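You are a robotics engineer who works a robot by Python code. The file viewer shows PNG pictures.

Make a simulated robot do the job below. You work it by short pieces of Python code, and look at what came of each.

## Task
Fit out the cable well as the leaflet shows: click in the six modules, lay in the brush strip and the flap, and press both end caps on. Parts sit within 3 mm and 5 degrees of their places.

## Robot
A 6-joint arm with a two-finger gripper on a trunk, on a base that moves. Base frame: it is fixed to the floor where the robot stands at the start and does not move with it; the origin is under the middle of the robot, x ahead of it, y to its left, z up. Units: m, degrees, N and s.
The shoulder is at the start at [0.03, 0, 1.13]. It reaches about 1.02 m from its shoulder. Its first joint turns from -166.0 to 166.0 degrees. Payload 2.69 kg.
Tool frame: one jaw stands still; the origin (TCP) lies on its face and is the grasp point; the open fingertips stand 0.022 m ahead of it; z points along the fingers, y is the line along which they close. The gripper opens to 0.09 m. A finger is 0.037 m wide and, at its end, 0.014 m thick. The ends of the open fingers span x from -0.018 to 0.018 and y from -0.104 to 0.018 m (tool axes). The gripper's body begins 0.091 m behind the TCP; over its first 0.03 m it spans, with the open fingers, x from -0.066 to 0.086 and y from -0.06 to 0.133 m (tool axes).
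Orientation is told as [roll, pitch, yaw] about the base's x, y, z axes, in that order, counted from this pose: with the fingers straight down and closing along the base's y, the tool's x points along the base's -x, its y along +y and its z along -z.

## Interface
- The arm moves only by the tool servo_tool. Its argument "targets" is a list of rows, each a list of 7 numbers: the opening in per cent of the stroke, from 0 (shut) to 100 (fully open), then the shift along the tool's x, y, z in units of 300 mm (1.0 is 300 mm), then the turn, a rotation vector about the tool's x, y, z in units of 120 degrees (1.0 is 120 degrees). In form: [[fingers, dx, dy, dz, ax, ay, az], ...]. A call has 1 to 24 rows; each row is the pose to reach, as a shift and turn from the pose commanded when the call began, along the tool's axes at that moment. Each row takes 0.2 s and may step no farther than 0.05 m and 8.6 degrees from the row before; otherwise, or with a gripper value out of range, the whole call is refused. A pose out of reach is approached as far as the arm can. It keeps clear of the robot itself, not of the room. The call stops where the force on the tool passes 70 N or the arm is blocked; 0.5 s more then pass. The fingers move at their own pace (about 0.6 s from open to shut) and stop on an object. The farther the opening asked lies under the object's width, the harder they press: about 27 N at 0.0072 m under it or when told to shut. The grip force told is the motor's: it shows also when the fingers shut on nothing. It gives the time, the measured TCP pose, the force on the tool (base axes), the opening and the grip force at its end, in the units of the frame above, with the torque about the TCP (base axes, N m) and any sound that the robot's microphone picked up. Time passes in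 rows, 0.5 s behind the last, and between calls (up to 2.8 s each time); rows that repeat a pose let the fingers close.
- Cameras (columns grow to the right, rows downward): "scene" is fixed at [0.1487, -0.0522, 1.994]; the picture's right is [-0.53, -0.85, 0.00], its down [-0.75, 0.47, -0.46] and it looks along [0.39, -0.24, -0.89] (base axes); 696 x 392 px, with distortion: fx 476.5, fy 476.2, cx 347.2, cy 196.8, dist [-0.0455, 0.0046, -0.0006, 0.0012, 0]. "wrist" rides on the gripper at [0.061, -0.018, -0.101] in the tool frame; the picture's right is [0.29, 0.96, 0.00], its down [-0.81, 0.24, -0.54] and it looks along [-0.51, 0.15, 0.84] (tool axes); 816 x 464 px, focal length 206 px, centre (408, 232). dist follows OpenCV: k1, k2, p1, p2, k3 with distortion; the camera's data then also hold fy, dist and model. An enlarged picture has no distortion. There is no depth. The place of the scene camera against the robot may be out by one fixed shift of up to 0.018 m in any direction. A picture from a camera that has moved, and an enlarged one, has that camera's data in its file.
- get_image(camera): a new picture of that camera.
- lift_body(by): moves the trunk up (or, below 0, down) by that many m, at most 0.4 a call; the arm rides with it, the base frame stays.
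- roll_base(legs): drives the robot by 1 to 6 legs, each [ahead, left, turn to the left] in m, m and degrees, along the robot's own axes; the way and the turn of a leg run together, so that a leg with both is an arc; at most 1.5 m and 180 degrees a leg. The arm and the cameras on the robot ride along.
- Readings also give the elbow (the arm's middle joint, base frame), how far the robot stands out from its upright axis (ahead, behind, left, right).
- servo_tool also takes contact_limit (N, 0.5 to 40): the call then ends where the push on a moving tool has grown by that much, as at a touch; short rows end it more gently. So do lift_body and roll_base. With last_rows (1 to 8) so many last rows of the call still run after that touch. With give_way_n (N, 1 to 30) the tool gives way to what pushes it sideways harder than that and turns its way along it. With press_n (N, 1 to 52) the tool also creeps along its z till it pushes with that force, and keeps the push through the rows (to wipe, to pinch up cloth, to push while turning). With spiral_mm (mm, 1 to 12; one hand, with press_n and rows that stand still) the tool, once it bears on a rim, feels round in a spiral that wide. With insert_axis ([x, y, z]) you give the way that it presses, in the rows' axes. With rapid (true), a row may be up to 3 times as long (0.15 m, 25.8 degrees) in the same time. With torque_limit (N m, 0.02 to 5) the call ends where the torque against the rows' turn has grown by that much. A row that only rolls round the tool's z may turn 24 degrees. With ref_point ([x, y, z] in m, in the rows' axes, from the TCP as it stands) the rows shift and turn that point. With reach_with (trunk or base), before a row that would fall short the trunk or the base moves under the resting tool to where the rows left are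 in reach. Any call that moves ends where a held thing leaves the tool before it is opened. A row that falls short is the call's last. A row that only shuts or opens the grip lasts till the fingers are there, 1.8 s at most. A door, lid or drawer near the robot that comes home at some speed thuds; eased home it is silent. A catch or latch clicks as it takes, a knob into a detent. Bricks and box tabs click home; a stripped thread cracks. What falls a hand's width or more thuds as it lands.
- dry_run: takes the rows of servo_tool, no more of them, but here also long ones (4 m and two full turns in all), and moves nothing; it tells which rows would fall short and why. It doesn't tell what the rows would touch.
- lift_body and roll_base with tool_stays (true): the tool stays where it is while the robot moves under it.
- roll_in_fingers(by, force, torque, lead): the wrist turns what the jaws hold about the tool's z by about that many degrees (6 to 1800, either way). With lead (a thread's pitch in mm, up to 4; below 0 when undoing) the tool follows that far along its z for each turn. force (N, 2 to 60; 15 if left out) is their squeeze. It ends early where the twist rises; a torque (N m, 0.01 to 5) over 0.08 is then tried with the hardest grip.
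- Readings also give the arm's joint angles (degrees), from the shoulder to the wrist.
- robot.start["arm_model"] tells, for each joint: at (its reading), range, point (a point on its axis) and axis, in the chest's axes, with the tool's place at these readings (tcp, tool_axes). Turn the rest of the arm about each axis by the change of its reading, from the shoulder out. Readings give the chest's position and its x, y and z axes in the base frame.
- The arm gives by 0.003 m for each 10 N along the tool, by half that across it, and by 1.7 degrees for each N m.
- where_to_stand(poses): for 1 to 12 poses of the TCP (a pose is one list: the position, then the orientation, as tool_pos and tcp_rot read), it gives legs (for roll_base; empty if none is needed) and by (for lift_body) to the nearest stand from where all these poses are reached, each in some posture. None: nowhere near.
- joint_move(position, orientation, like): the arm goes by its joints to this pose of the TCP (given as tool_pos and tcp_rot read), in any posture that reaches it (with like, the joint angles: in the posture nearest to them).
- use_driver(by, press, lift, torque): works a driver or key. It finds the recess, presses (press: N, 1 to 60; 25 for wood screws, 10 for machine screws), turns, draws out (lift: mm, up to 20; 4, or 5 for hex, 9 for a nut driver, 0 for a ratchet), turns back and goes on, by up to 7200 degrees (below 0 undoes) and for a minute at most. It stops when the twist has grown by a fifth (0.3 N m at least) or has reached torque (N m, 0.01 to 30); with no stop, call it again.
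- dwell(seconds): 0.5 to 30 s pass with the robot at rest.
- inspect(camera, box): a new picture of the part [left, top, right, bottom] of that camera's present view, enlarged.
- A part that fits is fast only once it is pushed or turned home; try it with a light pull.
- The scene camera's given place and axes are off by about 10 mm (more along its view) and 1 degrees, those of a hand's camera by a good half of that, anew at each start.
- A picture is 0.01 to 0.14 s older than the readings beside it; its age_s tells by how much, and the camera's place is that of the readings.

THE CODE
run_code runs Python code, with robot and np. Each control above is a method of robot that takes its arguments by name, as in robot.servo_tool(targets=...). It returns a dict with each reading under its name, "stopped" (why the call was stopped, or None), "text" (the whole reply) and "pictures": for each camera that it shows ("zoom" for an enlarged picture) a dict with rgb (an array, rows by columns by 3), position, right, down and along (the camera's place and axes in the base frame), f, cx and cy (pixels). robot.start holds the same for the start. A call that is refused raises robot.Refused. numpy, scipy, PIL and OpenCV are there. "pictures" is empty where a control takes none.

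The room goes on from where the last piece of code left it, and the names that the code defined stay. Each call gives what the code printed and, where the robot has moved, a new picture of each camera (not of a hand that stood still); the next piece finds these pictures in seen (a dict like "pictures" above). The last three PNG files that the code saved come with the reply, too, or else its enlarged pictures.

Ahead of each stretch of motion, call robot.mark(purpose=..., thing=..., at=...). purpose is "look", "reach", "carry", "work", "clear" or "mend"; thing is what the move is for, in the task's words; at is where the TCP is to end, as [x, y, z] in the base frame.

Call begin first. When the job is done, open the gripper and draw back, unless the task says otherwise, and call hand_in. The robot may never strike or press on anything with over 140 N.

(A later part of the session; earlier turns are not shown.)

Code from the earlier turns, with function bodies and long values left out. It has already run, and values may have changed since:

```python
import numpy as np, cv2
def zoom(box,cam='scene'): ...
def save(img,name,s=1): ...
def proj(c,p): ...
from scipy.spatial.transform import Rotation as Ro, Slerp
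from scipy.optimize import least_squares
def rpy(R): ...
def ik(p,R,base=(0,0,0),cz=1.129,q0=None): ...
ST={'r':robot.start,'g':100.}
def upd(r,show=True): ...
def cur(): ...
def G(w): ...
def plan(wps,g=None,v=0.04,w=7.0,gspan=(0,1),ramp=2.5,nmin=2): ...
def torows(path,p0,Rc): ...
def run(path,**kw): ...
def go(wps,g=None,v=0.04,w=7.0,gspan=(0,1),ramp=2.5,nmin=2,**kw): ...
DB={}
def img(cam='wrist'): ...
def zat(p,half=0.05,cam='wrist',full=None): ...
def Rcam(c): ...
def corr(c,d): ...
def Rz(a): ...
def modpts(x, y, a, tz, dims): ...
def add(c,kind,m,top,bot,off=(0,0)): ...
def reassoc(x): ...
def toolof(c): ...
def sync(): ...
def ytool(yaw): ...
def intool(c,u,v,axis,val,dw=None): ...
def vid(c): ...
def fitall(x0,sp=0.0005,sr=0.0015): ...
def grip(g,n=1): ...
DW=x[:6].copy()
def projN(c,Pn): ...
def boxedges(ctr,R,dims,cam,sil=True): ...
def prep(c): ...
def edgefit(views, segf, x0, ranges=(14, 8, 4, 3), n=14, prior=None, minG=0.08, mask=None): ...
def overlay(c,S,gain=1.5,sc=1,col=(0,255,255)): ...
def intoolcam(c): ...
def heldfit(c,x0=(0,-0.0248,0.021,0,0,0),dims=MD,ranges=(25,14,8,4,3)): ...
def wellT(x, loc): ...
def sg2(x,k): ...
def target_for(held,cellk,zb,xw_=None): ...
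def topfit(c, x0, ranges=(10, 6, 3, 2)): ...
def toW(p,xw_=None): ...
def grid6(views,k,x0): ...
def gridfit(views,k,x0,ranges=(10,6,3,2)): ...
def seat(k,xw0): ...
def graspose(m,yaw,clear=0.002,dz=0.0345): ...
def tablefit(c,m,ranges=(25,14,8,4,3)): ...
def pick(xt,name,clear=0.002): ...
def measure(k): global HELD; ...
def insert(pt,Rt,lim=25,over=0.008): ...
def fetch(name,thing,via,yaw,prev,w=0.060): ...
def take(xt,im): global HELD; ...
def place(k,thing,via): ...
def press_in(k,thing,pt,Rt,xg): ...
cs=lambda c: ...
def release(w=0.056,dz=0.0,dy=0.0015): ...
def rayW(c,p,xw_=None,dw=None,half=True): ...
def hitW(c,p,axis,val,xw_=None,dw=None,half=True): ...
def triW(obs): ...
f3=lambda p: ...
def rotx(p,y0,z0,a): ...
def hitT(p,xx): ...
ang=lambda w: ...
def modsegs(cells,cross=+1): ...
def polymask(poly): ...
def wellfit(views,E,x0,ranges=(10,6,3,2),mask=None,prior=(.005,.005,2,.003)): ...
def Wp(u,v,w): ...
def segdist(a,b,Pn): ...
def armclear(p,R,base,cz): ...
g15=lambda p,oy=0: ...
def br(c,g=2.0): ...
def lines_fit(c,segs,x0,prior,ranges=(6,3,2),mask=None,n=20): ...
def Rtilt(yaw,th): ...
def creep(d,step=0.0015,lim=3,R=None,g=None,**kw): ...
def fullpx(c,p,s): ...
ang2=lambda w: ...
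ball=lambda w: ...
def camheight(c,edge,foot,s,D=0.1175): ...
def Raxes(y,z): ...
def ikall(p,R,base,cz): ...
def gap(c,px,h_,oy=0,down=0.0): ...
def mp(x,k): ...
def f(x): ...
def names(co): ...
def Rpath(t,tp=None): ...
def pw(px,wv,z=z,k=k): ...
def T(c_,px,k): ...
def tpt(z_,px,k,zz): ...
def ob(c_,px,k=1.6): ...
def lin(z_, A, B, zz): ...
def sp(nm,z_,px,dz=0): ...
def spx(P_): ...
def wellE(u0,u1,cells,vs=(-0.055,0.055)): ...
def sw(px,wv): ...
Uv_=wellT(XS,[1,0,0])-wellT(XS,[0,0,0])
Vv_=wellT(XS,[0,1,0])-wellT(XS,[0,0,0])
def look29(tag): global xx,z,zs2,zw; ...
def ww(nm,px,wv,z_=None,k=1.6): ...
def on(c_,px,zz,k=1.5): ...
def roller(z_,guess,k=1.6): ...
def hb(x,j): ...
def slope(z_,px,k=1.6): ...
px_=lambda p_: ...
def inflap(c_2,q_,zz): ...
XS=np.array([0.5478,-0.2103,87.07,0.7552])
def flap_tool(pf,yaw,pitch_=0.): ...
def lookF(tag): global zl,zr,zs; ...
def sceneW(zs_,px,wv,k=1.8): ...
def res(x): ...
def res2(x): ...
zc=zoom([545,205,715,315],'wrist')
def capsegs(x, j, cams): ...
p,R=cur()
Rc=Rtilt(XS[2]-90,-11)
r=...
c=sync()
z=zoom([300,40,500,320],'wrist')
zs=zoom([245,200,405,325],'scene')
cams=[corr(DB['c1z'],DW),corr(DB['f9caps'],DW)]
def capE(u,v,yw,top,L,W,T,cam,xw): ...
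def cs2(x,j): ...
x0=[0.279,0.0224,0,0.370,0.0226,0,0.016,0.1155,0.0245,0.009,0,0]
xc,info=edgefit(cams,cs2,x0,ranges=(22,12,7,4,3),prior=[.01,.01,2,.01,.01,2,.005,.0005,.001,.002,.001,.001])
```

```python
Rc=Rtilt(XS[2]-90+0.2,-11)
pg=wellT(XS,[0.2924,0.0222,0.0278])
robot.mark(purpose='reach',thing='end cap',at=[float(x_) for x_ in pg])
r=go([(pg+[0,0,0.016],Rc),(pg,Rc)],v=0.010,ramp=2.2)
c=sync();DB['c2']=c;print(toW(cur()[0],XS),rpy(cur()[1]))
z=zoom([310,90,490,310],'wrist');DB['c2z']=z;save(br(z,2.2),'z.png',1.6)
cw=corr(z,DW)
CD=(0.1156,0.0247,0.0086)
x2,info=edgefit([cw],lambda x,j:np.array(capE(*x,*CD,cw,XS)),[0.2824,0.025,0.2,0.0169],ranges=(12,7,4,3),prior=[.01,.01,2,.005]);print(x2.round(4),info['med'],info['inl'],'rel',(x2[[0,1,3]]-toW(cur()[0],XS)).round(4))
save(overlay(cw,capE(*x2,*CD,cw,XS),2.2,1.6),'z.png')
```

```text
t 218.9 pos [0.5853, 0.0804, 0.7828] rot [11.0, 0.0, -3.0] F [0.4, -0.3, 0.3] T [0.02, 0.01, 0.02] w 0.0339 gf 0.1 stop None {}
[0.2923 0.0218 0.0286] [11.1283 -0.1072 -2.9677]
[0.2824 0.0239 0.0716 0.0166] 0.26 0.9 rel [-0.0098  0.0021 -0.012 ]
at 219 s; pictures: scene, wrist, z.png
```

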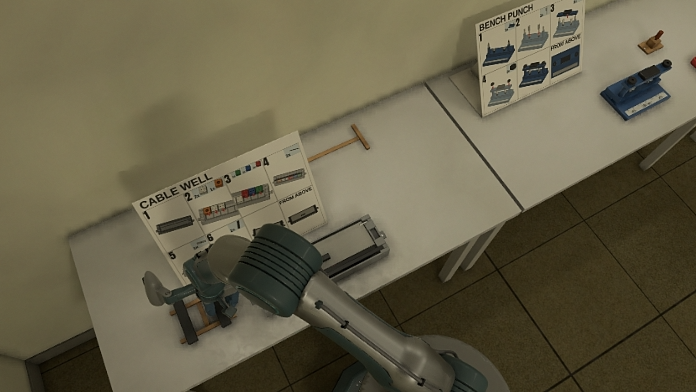

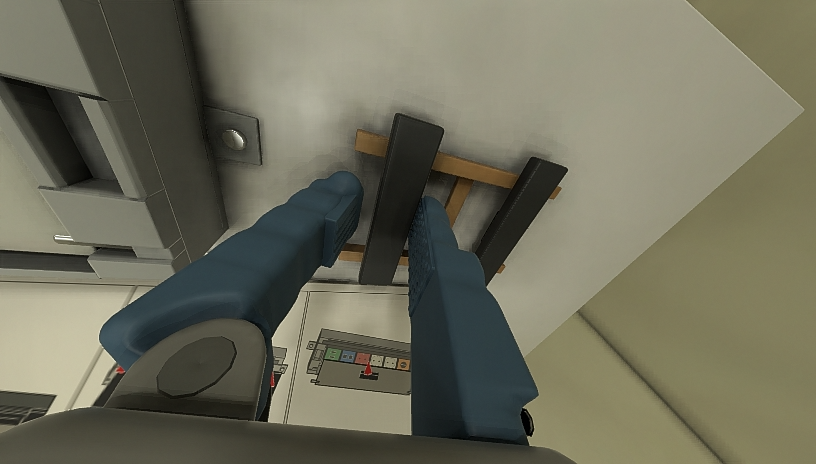

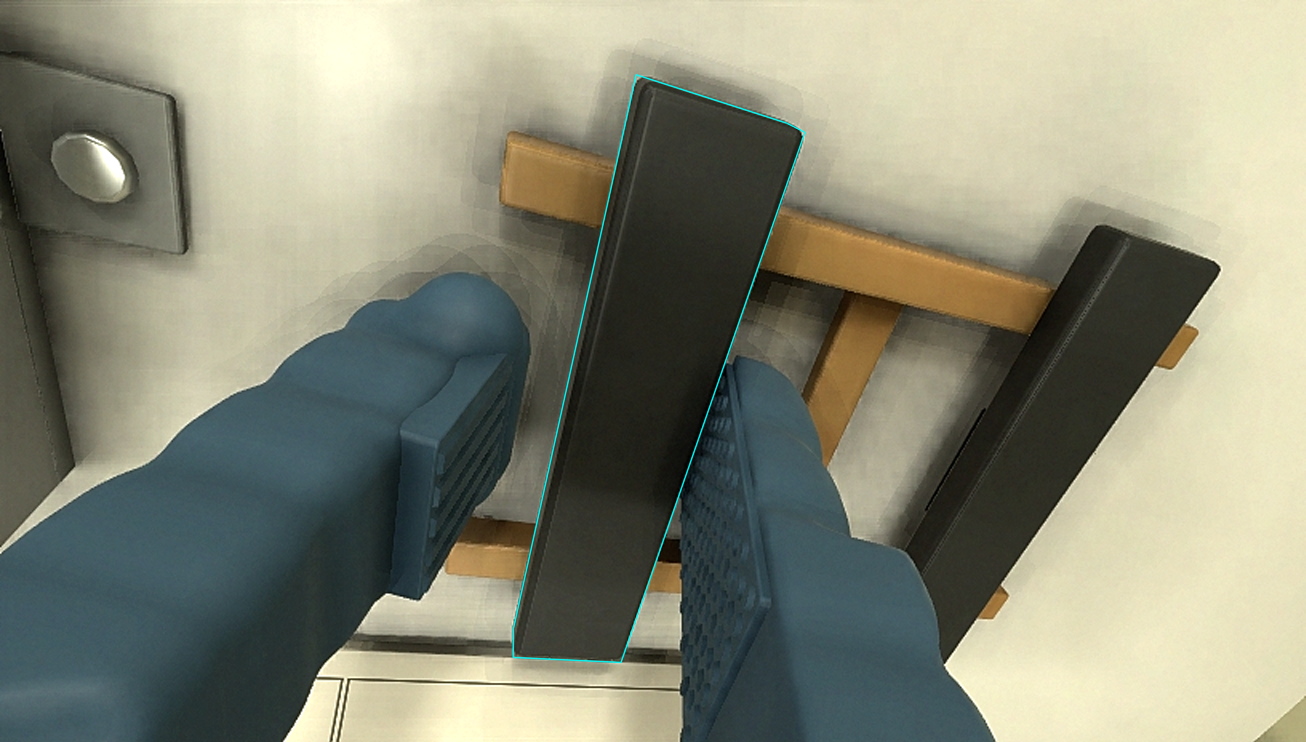

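```python
p,R=cur();pt=p-Uv_*0.0012-[0,0,0.001]
r=run([((p+pt)/2,R,G(0.030))]+[(pt,R,G(w_)) for w_ in (0.0265,0.023,0.0195,0.016,0.016)])
def capinhand(tag,x0=None):
    global z
    z=zoom([310,90,490,310],'wrist');DB[tag]=z;cc=intoolcam(z)
    R00=Rtilt(0,-11).T
    def sg(x,j):
        Rr=Ro.from_rotvec(x[3:6]).as_matrix()@R00;ctr=np.array(x[:3]);return np.array([[ctr+Rr@a,ctr+Rr@b] for a,b in boxedges(ctr,Rr,CD,cc['position'])])
    if x0 is None: x0=[*(R00@np.array([0.002,-0.0085,-0.0153])),0,0,0]
    x_,info=edgefit([cc],sg,x0,ranges=(14,8,4,3),prior=[.005,.005,.005,.05,.1,.05])
    save(overlay(cc,sg(x_,0),2.2,1.6),'z.png');print('cap in hand',x_[:3].round(4),np.degrees(x_[3:]).round(2),info['med'],info['inl'])
    return x_,x_[:3],Ro.from_rotvec(x_[3:6]).as_matrix()@R00
if r['gripper_force']>15 and 0.021<r['grip_width']<0.028:
    c=sync();xa,_,_=capinhand('c3a')
    p,R=cur()
    robot.mark(purpose='carry',thing='end cap',at=[float(x_) for x_ in wellT(XS,[0.177,-0.002,0.063])])
    r=go([(p+[0,0,0.02]-Vv_*0.002,R),(wellT(XS,[0.275,0.008,0.075]),R)],v=0.016,ramp=2.2)
    c=sync();DB['c3']=c;xb,tTC,RTCp=capinhand('c3z',xa)
    print(Ro.from_matrix(cur()[1]@RTCp).as_euler('xyz',degrees=True).round(2))
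```

```text
t 220.9 pos [0.5839, 0.0781, 0.7821] rot [11.0, 0.1, -2.8] F [-0.5, 0.2, 1.3] T [0.01, 0.02, 0.01] w 0.0245 gf 26.5 stop None {}
cap in hand [-0.0026 -0.0115  0.0159] [ 1.61 -2.84  0.67] 0.4 0.92
t 222.3 pos [0.5695, 0.0627, 0.8304] rot [11.0, 0.1, -2.8] F [0.2, -0.4, -1.0] T [0.05, -0.01, 0.0] w 0.0245 gf 26.2 stop None {}
cap in hand [-0.0024 -0.0122  0.0132] [1.18 0.27 0.09] 0.31 0.9
[-1.08  0.4  -2.79]
at 222 s; pictures: scene, wrist, z.png
```

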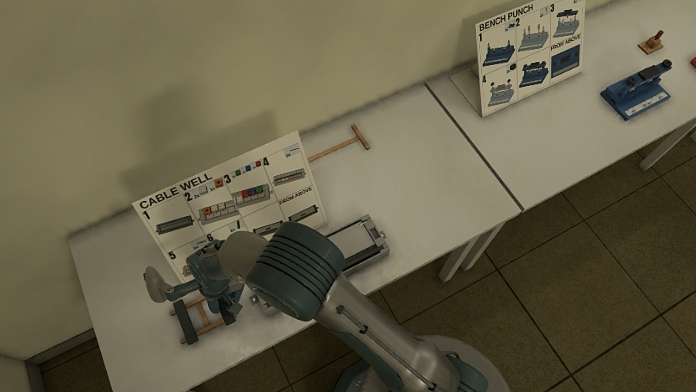

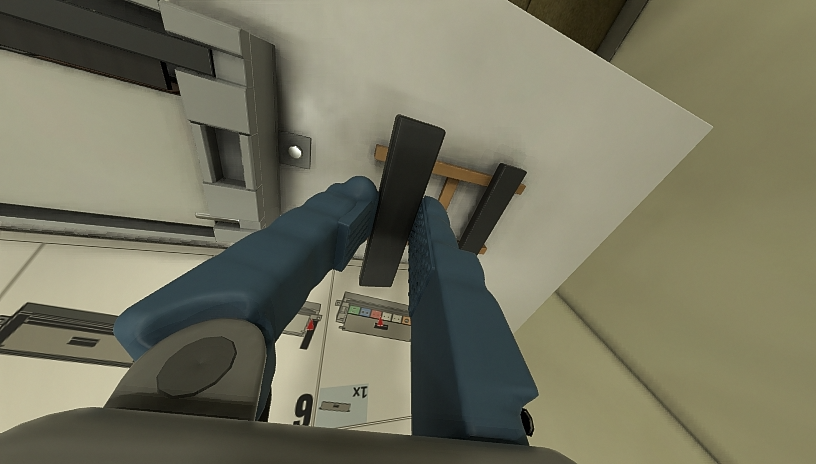

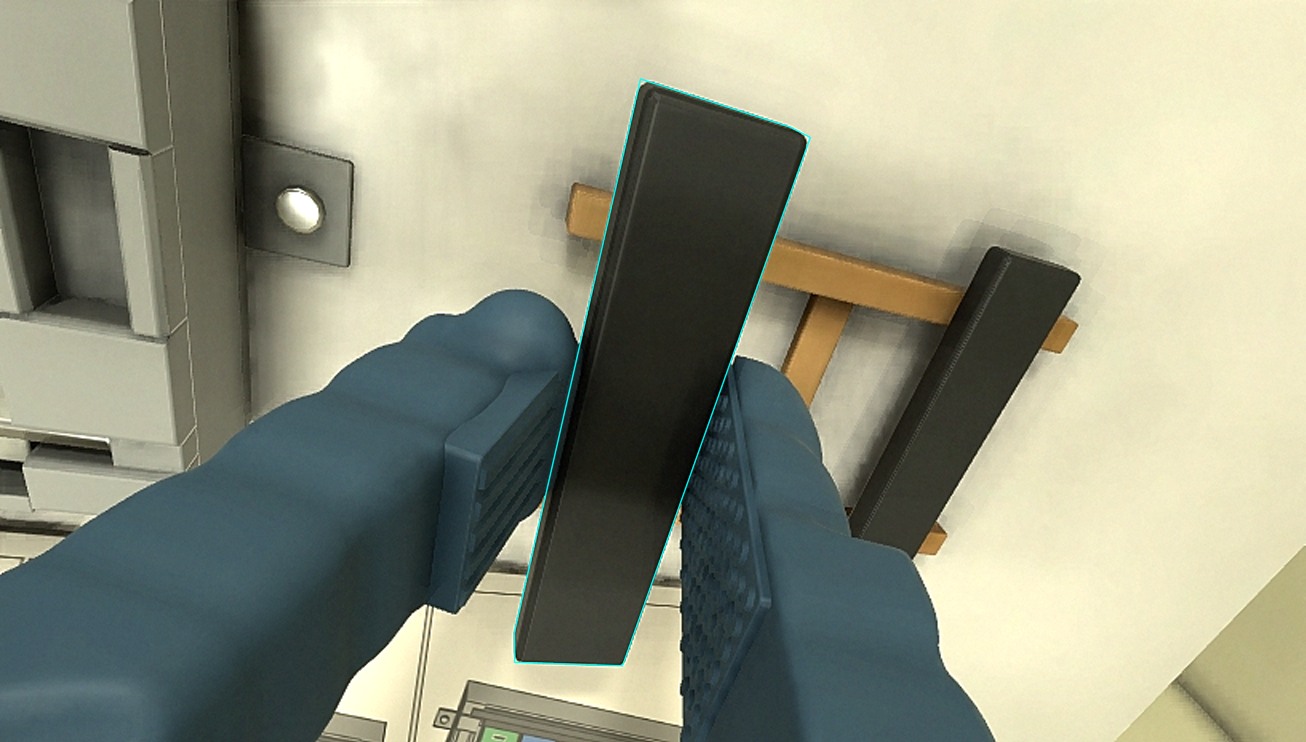

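```python
zb=zoom([140,0,310,260],'wrist');DB['c3b']=zb;save(br(zb,2.0),'zb.png',1.6)
zb2=zoom([175,100,275,205],'wrist');DB['c3b2']=zb2;save(br(zb2,2.0),'zb2.png',1.6)
```

```text
at 222 s; pictures: zb.png, zb2.png
```

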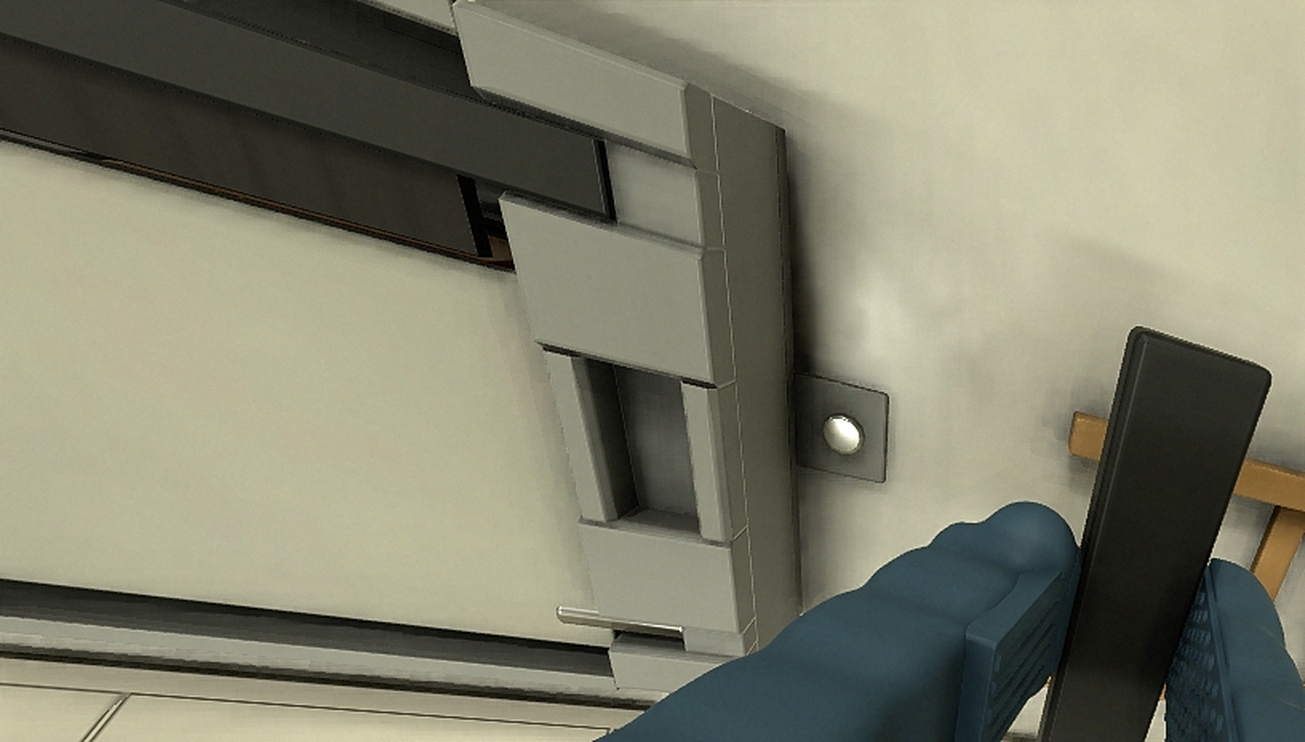

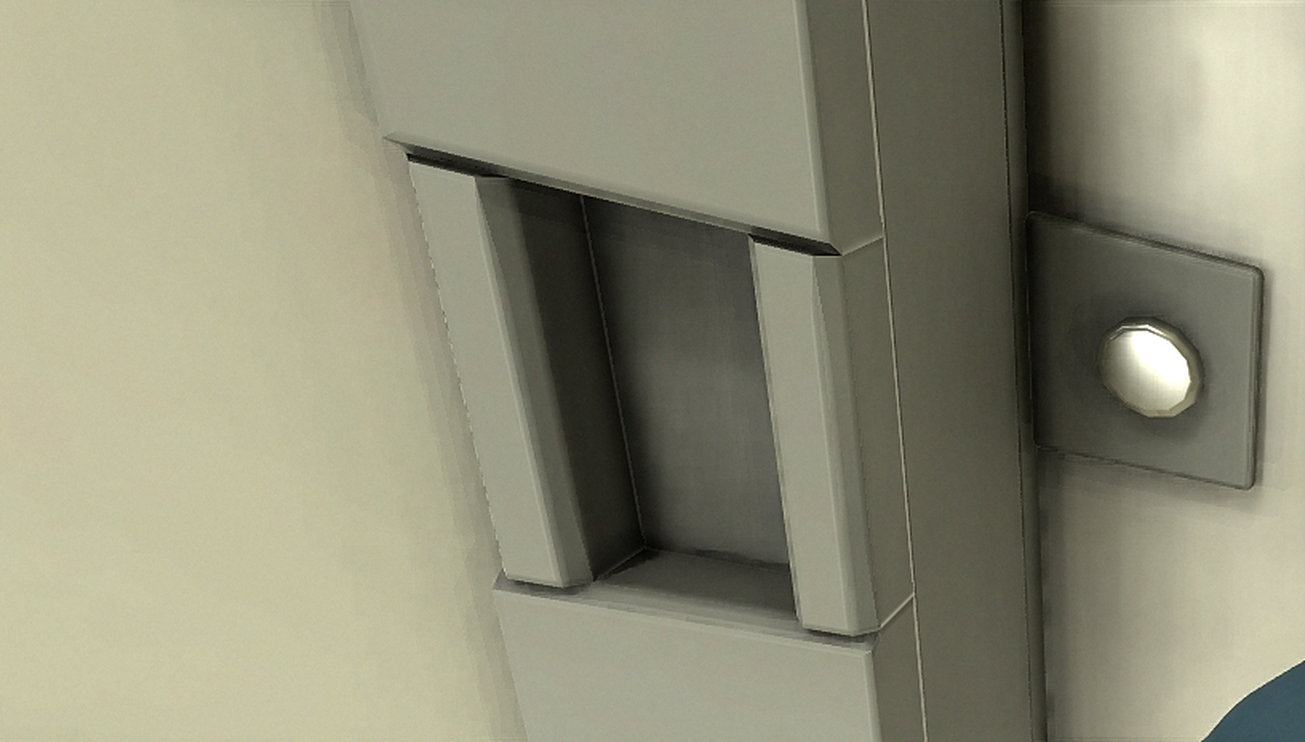

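```python
cb=corr(zb,DW)
obs=[((453,3),(0.1555,-0.0572)),((685,87),(0.1803,-0.0572)),((686,155),(0.1803,-0.0493)),((470,83),(0.1555,-0.0493)),((500,198),(0.1555,-0.0358)),((700,257),(0.1803,-0.0358)),((710,378),(0.1803,-0.0165)),((536,341),(0.1555,-0.0165)),((579,523),(0.1555,0.0165)),((730,546),(0.1803,0.0165)),((738,631),(0.1803,0.0372)),((616,689),(0.1555,0.0572))]
def blockfit(c_2,obs,x0):
    s_=least_squares(lambda x:np.concatenate([np.array(proj(c_2,wellT(x,[P_[0],P_[1],0.0425])))-px_(q_) for q_,P_ in obs]+[[(x[2]-x0[2])/0.1]]),x0,x_scale=[.001,.001,.3,.001]);print(s_.x.round(4),s_.fun.round(1));return s_.x
XL=blockfit(cb,obs,XS);xx=XL
for nm,px,wv in [('rail in top',(476,178),.0425),('rail in top',(556,586),.0425),('rail in cham',(511,178),.0405),('rail in cham',(592,582),.0405),('rail out top',(753,241),.0425),('rail out top',(802,630),.0425),('rail out2',(813,256),.0425),('rail in2',(408,161),.0425),('floor',(582,196),.0335),('floor',(644,548),.0335)]: ww(nm,px,wv,zb2)
print(toW(wellT(XL,[0.168,0,0.0425]),XS))
```

```text
[ 0.5469 -0.2063 87.0348  0.7546] [ 1.  -0.2 -3.1 -1.   0.7 -0.9  2.1 -1.   1.   0.9 -1.4 -0.   0.4  2.2
 -0.5 -0.9  0.1  0.5 -1.3  1.4 -0.9  0.3  1.5 -0.4 -0.4]
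rail in top [ 0.16   -0.0149  0.0425] [ 0.0239 -0.1156  0.0112]
rail in top [0.1595 0.0153 0.0425] [-0.0064 -0.1161  0.011 ]
rail in cham [ 0.161  -0.0149  0.0405] [ 0.0238 -0.115   0.0133]
rail in cham [0.1609 0.0154 0.0405] [-0.0065 -0.1151  0.0132]
rail out top [ 0.176  -0.0151  0.0425] [ 0.0239 -0.0999  0.0143]
rail out top [0.176  0.0156 0.0425] [-0.0067 -0.1     0.0142]
rail out2 [ 0.1797 -0.015   0.0425] [ 0.0239 -0.0963  0.015 ]
rail in2 [ 0.1563 -0.015   0.0425] [ 0.0239 -0.1192  0.0105]
floor [ 0.1615 -0.0128  0.0335] [ 0.0217 -0.1159  0.0203]
floor [0.1614 0.015  0.0335] [-0.0062 -0.116   0.0202]
[ 0.1719 -0.001   0.0419]
at 222 s; pictures: none, as the robot has not moved
```

```python
def cap_tool(pc,yaw):
    Rt=Rz(yaw)@RTCp.T;return pc-Rt@tTC,Rt
RTCp=Ro.from_rotvec([0.5*xb[3],xb[4],xb[5]]).as_matrix()@Rtilt(0,-11).T
pH,RH=cap_tool(wellT(XL,[0.168,0.0,0.059]),XL[2]-90);print(pH,rpy(RH))
p,R=cur()
r=go([(wellT(XL,[0.225,0.001,0.086]),R),(pH+[0,0.008,0.008],RH),(pH,RH)],v=0.022,ramp=2.5)
c=sync();DB['c4']=c;print(toW(cur()[0],XL),rpy(cur()[1]))
xb2,_,_=capinhand('c4z',xb)
z1=zoom([360,85,480,165],'wrist');z2=zoom([330,235,420,310],'wrist');DB['c4a']=z1;DB['c4b']=z2
save(br(z1,2.2),'z1.png',1.6);save(br(z2,2.2),'z2.png',1.6)
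```

```text
[ 0.5536 -0.0292  0.8289] [11.5921 -0.2826 -2.9255]
t 224.4 pos [0.5535, -0.0304, 0.8303] rot [11.6, -0.2, -2.7] F [0.0, 0.2, -0.4] T [0.02, 0.01, 0.0] w 0.0245 gf 26.5 stop None {}
[ 0.1759 -0.0018  0.0749] [11.6642 -0.2891 -2.8257]
cap in hand [-0.0024 -0.0116  0.0158] [ 1.9  -2.53  0.7 ] 0.28 0.9
at 224 s; pictures: scene, wrist, z.png, z1.png, z2.png
```

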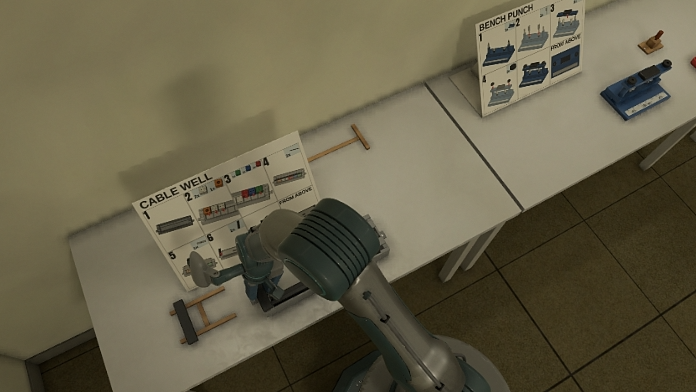

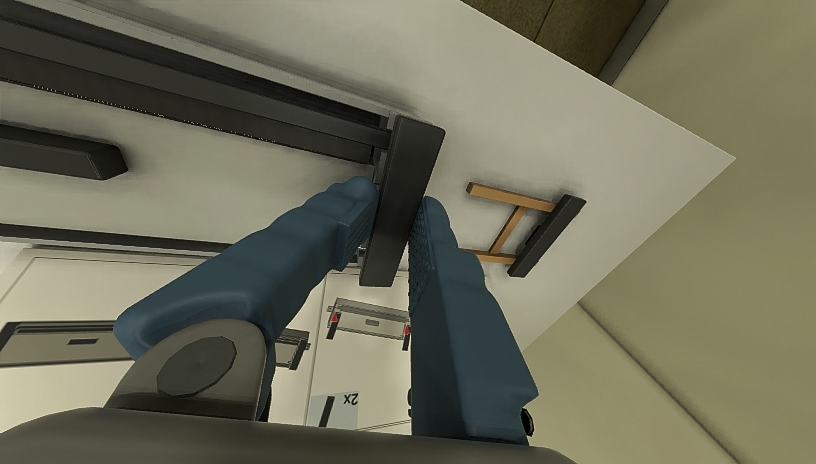

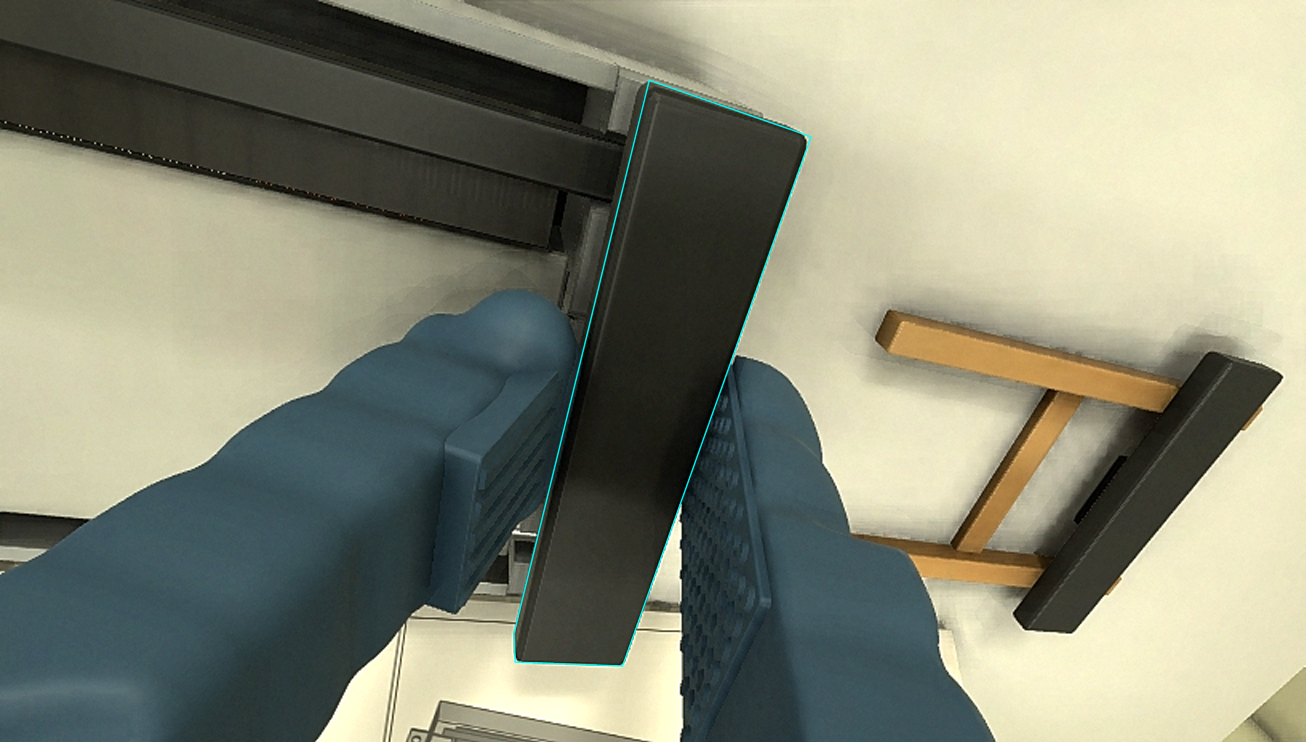

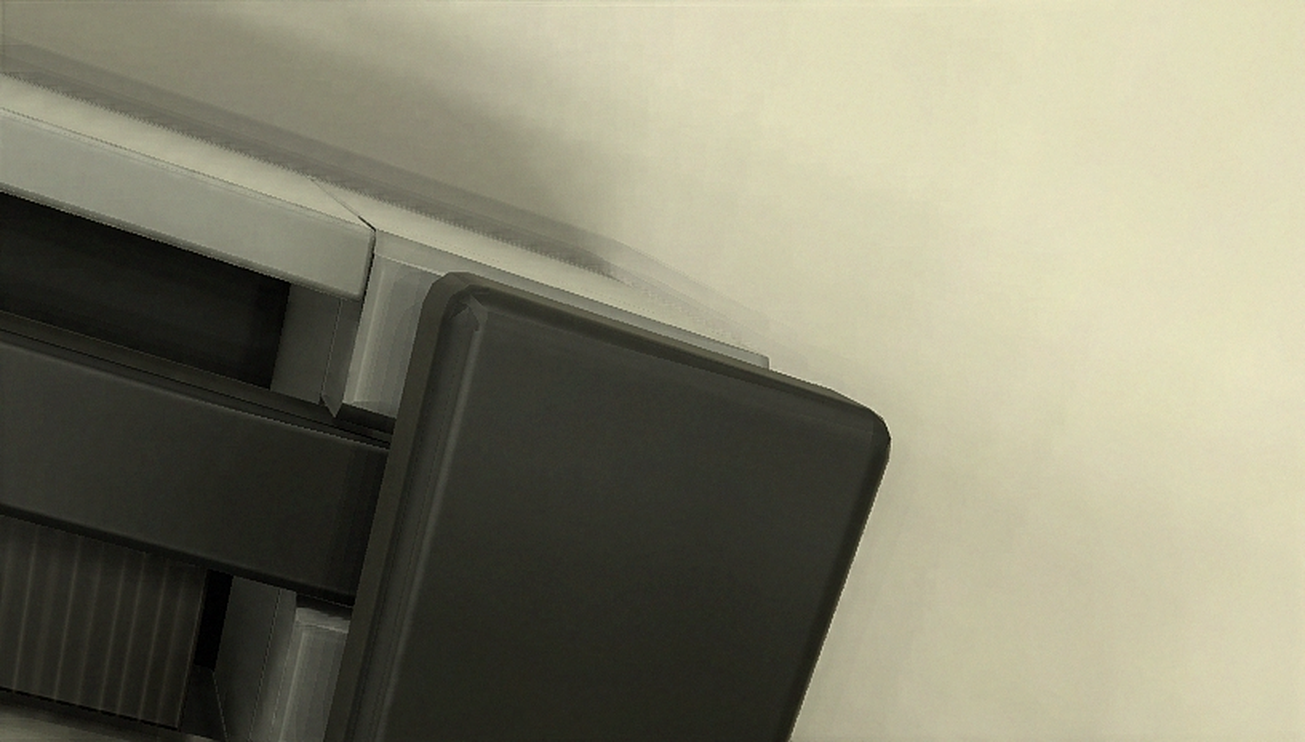

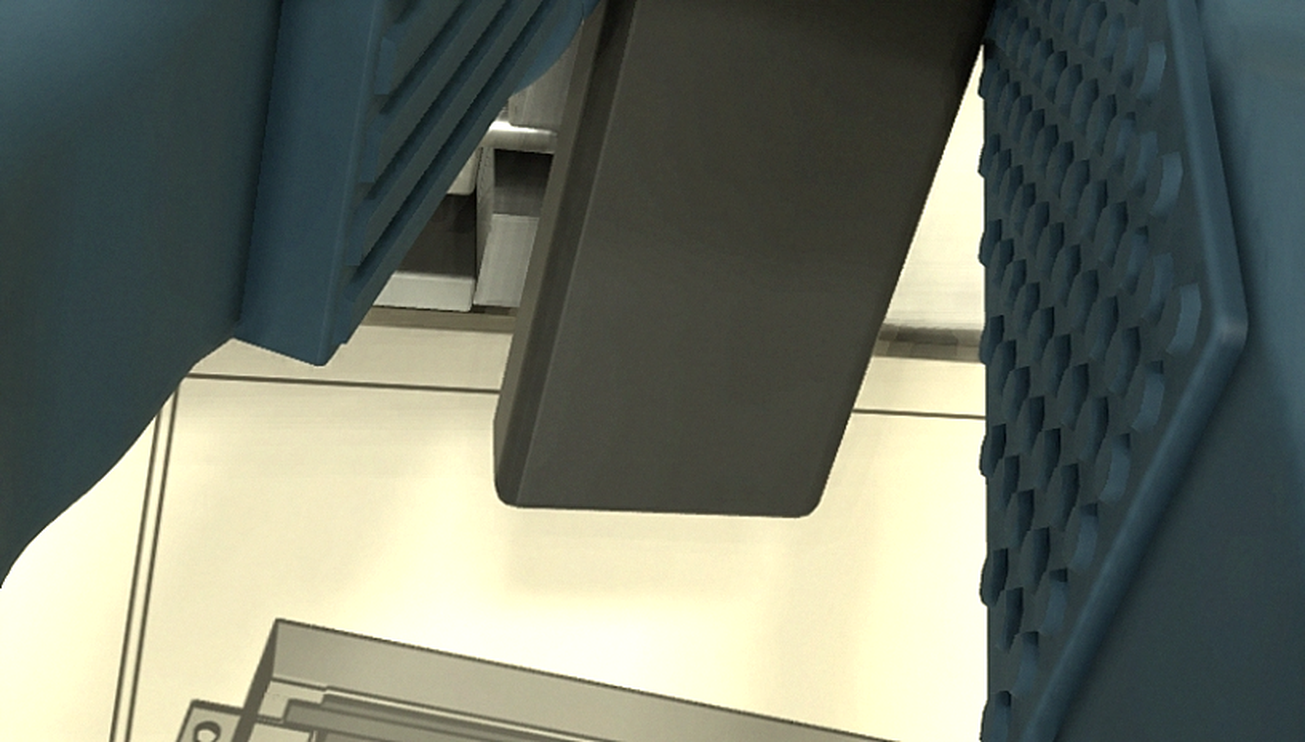

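```python
c1_=corr(z1,DW);c2_=corr(z2,DW)
obs=[(c1_,(377,253),(0.1555,-0.0572,.0425)),(c1_,(376,229),(0.1552,-0.0586,.0407)),(c1_,(769,356),(0.1808,-0.0586,.0407)),(c1_,(343,403),(0.1555,-0.0493,.0425)),(c1_,(296,622),(0.1555,-0.0358,.0425)),(c2_,(493,213),(0.1555,0.0472,.0425)),(c2_,(475,304),(0.1555,0.0572,.0425))]
def blockfit2(obs,x0):
    s_=least_squares(lambda x:np.concatenate([np.array(proj(c_2,wellT(x,P_)))-px_(q_) for c_2,q_,P_ in obs]+[[(x[2]-x0[2])/0.3]]),x0,x_scale=[.001,.001,.3,.001],loss='soft_l1');print(s_.x.round(4),s_.fun.round(1));return s_.x
XL2=blockfit2(obs,XL)
p,R=cur()
def caprep(xw):
    p,R=cur()
    for nm,P_ in [('centre',[0,0,0]),('front',[-0.058,0,0]),('rear',[0.058,0,0])]: print(nm,toW(p+R@(tTC+RTCp@np.array(P_)),xw).round(4))
    print(Ro.from_matrix(R@RTCp).as_euler('xyz',degrees=True).round(2))
caprep(XL2)
# cross-check with the cap's own corners
xx=XL2;wc=toW(p+R@tTC,XL2)[2]
for nm,z_,px,wv in [('cap front edge',z1,(650,335),wc-0.004),('cap front top',z1,(650,352),wc+0.0035),('cap left',z1,(850,560),wc+0.0038),('cap right',z1,(370,560),wc-0.0038),('cap rear',z2,(660,513),wc+0.0045),('cap left r',z2,(880,330),wc+0.0038),('cap right r',z2,(515,320),wc-0.0038)]: ww(nm,px,wv,z_)
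```

```text
[ 0.5479 -0.2088 86.9034  0.7544] [ 0.3  2.6 -1.  -2.  -1.7 -0.4  1.9 -0.9  0.6  2.5  0.3  0.6 -0.6 -0.4
 -0.4]
centre [ 0.169  -0.0008  0.0598]
front [ 0.1688 -0.0588  0.0598]
rear [0.1692 0.0572 0.0598]
[ 0.07 -0.01 -2.87]
cap front edge [ 0.1689 -0.0585  0.0558] [ 0.0553 -0.0127  0.0168]
cap front top [ 0.1671 -0.0582  0.0633] [ 0.055  -0.013   0.0091]
cap left [ 0.1814 -0.0515  0.0636] [0.0482 0.001  0.0117]
cap right [ 0.1567 -0.0434  0.056 ] [ 0.0403 -0.0247  0.0142]
cap rear [0.1696 0.057  0.0643] [-0.0602 -0.011   0.0091]
cap left r [0.1821 0.0368 0.0636] [-0.0401  0.0012  0.0122]
cap right r [0.1568 0.0457 0.056 ] [-0.0489 -0.0252  0.0146]
at 224 s; pictures: none, as the robot has not moved
```

```python
p,R=cur();Rn=Rz(-0.15)@R;pn=p+R@tTC-Uv_*0.001+Vv_*0.0008-Rn@tTC
robot.mark(purpose='work',thing='end cap',at=[float(x_) for x_ in pn-[0,0,0.0123]])
path=[(pn-[0,0,d_],Rn,ST['g']) for d_ in [0.0015,0.003,0.005]+list(np.arange(0.007,0.0251,0.002))]
r=robot.servo_tool(targets=torows(path,p,R),contact_limit=25);upd(r);print(r['text'][-420:])
c=sync();DB['c5']=c;caprep(XL2)
z=zoom([310,90,490,310],'wrist');save(br(z,2.2),'z.png',1.6)
z1=zoom([360,85,480,165],'wrist');z2=zoom([330,235,420,310],'wrist');DB['c5a']=z1;DB['c5b']=z2
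save(br(z1,2.2),'z1.png',1.6);save(br(z2,2.2),'z2.png',1.6)
```

```text
t 227.3 pos [0.5523, -0.031, 0.8169] rot [11.7, 0.1, -2.8] F [-4.2, -1.7, 2.2] T [0.02, -0.01, -0.01] w 0.0245 gf 26.9 stop stopped in row 12: the force on the tool changed by as much as was asked; the commanded pose now lies on the row's line, as far along as the tool got {'heard': 'snap'}
0]
trunk travel left (down, up): [-0.138, 0.402]
robot x, y, heading: [0.0857, -0.2405, 0.2]
stands out: [0.565, 0.27, 0.321, 0.27]
chest position: [0.0891, -0.2355, 1.0688]
chest axes: [[1.0, 0.0057, -0.0023], [-0.0057, 1.0, -0.0007], [0.0023, 0.0007, 1.0]]
heard: snap
stopped in row 12: the force on the tool changed by as much as was asked; the commanded pose now lies on the row's line, as far along as the tool got
centre [ 0.1679 -0.0012  0.0482]
front [ 0.1676 -0.0592  0.0485]
rear [0.1681 0.0568 0.0479]
[ 0.2   0.28 -2.87]
at 227 s; pictures: scene, wrist, z.png, z1.png, z2.png
```

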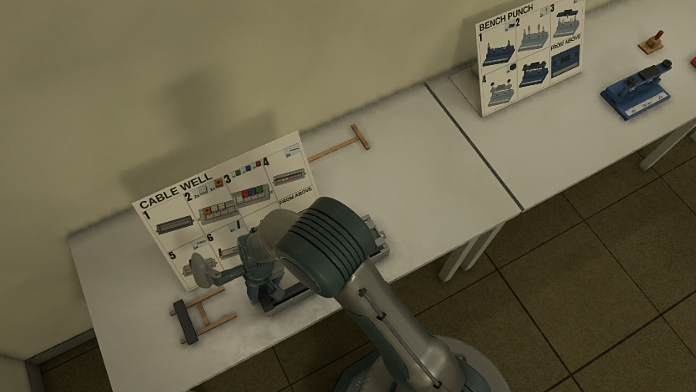

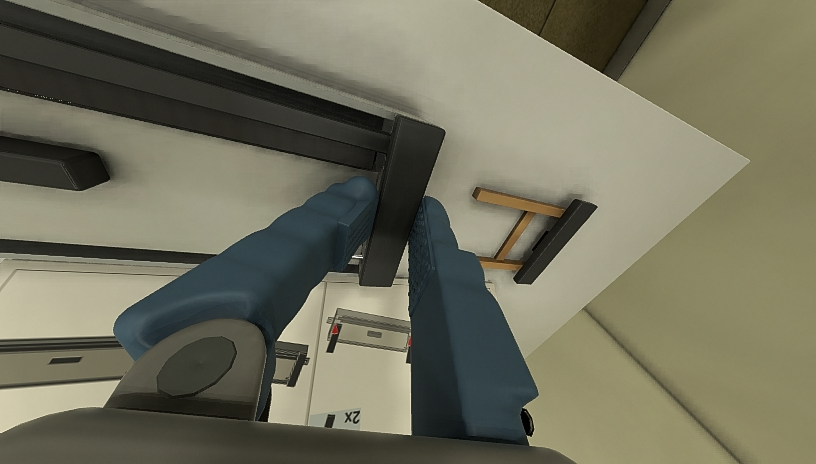

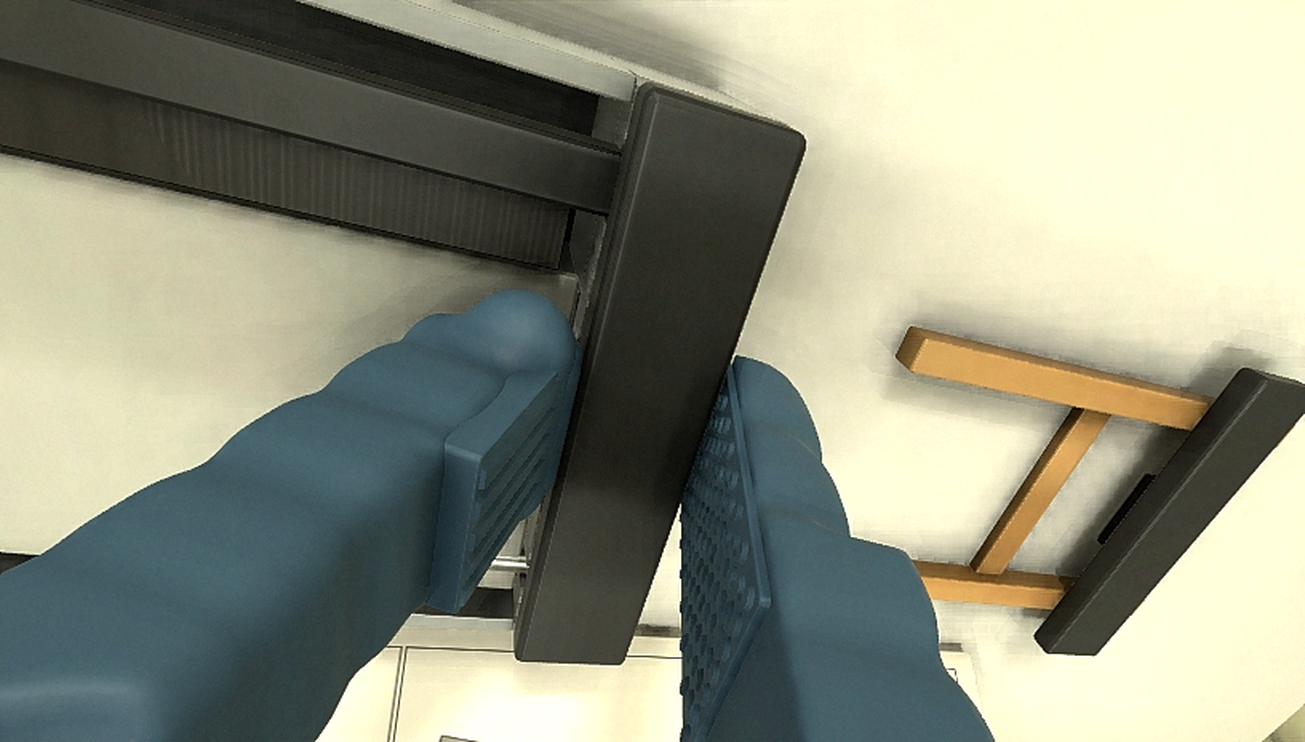

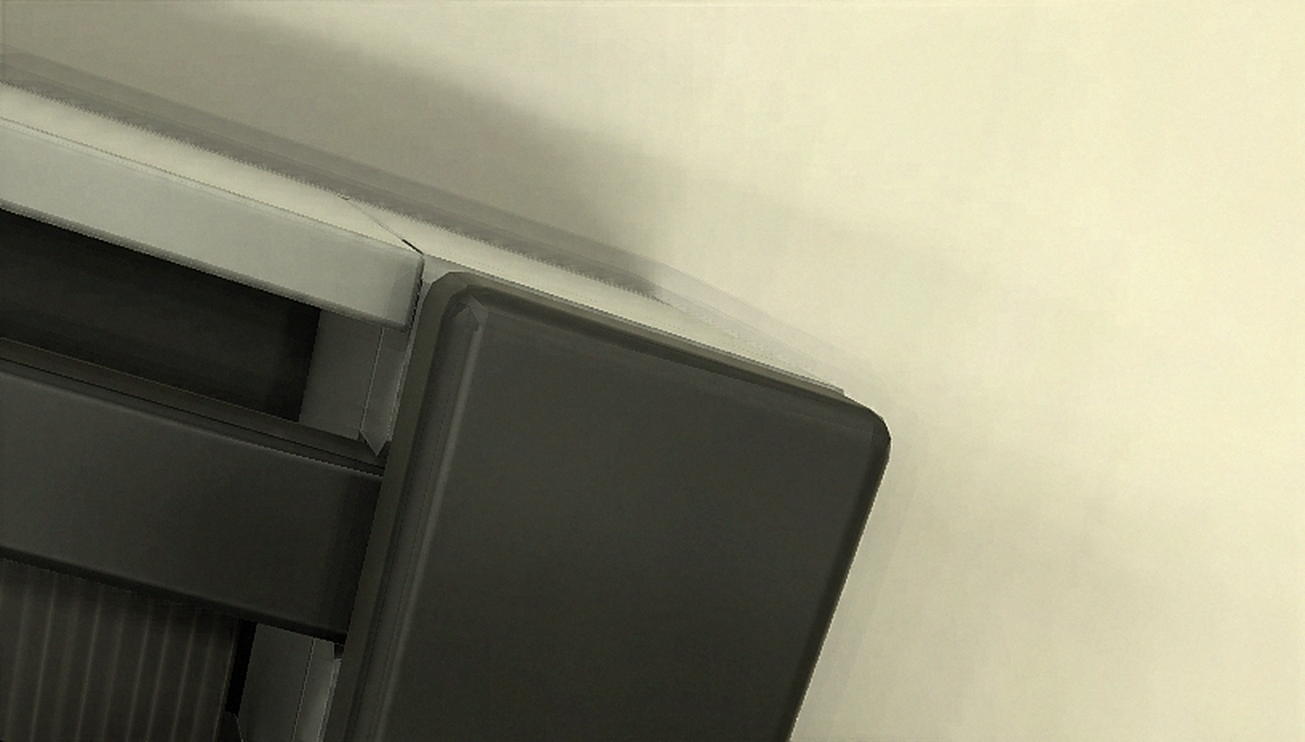

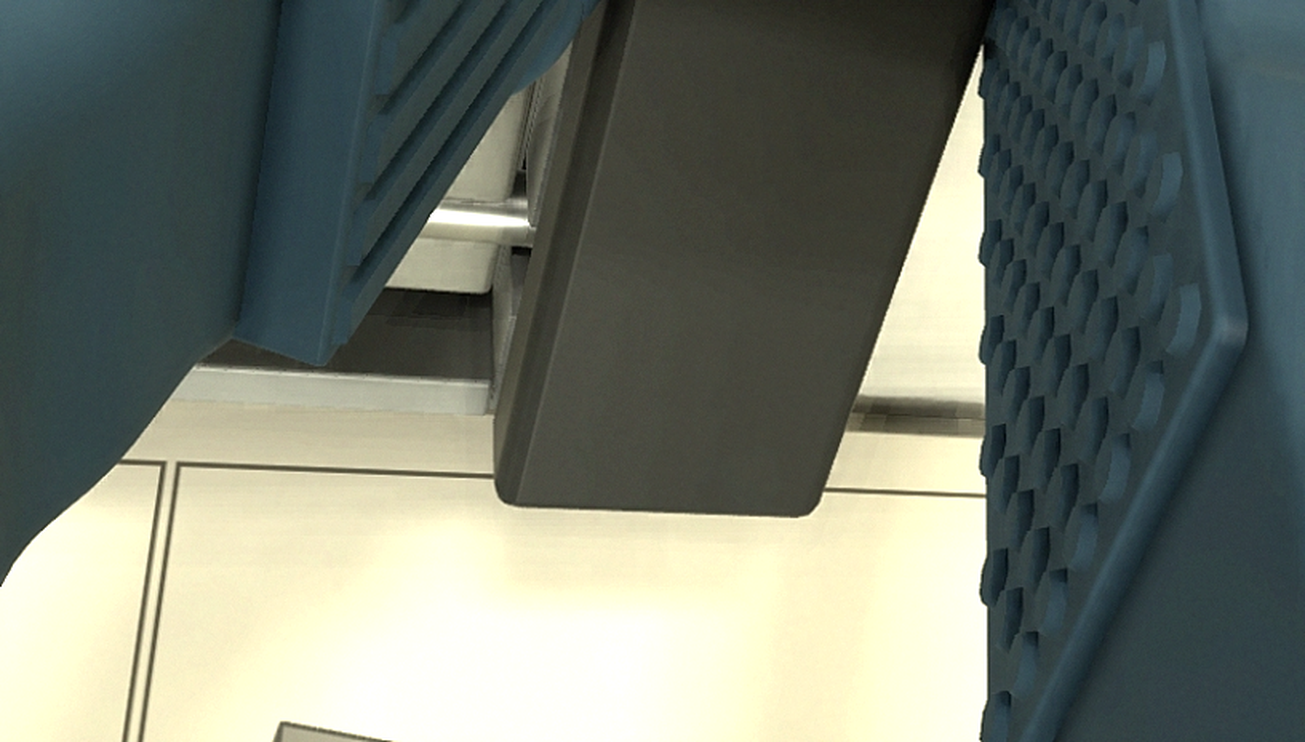

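```python
p,R=cur()
robot.mark(purpose='clear',thing='end cap',at=[float(x_) for x_ in p+[0,0,0.025]])
r=run([(p+Uv_*0.0003,R,G(0.0275)),(p+Uv_*0.0015+[0,0,0.0015],R,G(0.034)),(p+Uv_*0.003+[0,0,0.006],R,G(0.034)),(p+Uv_*0.004+[0,0,0.016],R,G(0.034)),(p+Uv_*0.006+[0,0,0.025],R,G(0.034))])
assert not r['stopped']
p,R=cur();Rc=Rtilt(XS[2]-90+0.2,-11)
robot.mark(purpose='reach',thing='end cap',at=[float(x_) for x_ in wellT(XS,[0.3814,0.022,0.027])])
r=go([(wellT(XS,[0.235,0.005,0.095]),R),(wellT(XS,[0.345,0.018,0.078]),Rc),(wellT(XS,[0.3814,0.022,0.05]),Rc)],v=0.035,ramp=2.5)
c=sync();DB['c6']=c;print(toW(cur()[0],XS),rpy(cur()[1]))
z=zoom([310,90,490,310],'wrist');DB['c6z']=z
cw=corr(z,DW)
x2,info=edgefit([cw],lambda x,j:np.array(capE(*x,*CD,cw,XS)),[0.3714,0.025,0.2,0.0169],ranges=(20,12,7,4,3),prior=[.01,.01,2,.005]);print(x2.round(4),info['med'],info['inl'],'rel',(x2[[0,1,3]]-toW(cur()[0],XS)).round(4))
save(overlay(cw,capE(*x2,*CD,cw,XS),2.2,1.6),'z.png')
zb=zoom([0,0,200,260],'wrist');DB['c6b']=zb;save(br(zb,2.0),'zb.png',1.6)
```

```text
t 229.6 pos [0.5541, -0.0244, 0.8429] rot [11.3, -0.3, -2.8] F [0.1, 0.0, -0.5] T [0.01, 0.02, -0.03] w 0.0338 gf 0.2 stop None {}
t 231.7 pos [0.5899, 0.1689, 0.8054] rot [11.2, -0.2, -2.8] F [-1.2, 0.5, -0.1] T [0.0, 0.02, -0.03] w 0.0338 gf 0.1 stop None {}
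[0.382  0.0237 0.0501] [11.4418 -0.3283 -2.831 ]
[ 0.3723  0.0243 -0.1798  0.0153] 0.22 0.9 rel [-0.0098  0.0006 -0.0348]
at 232 s; pictures: scene, wrist, z.png, zb.png
```

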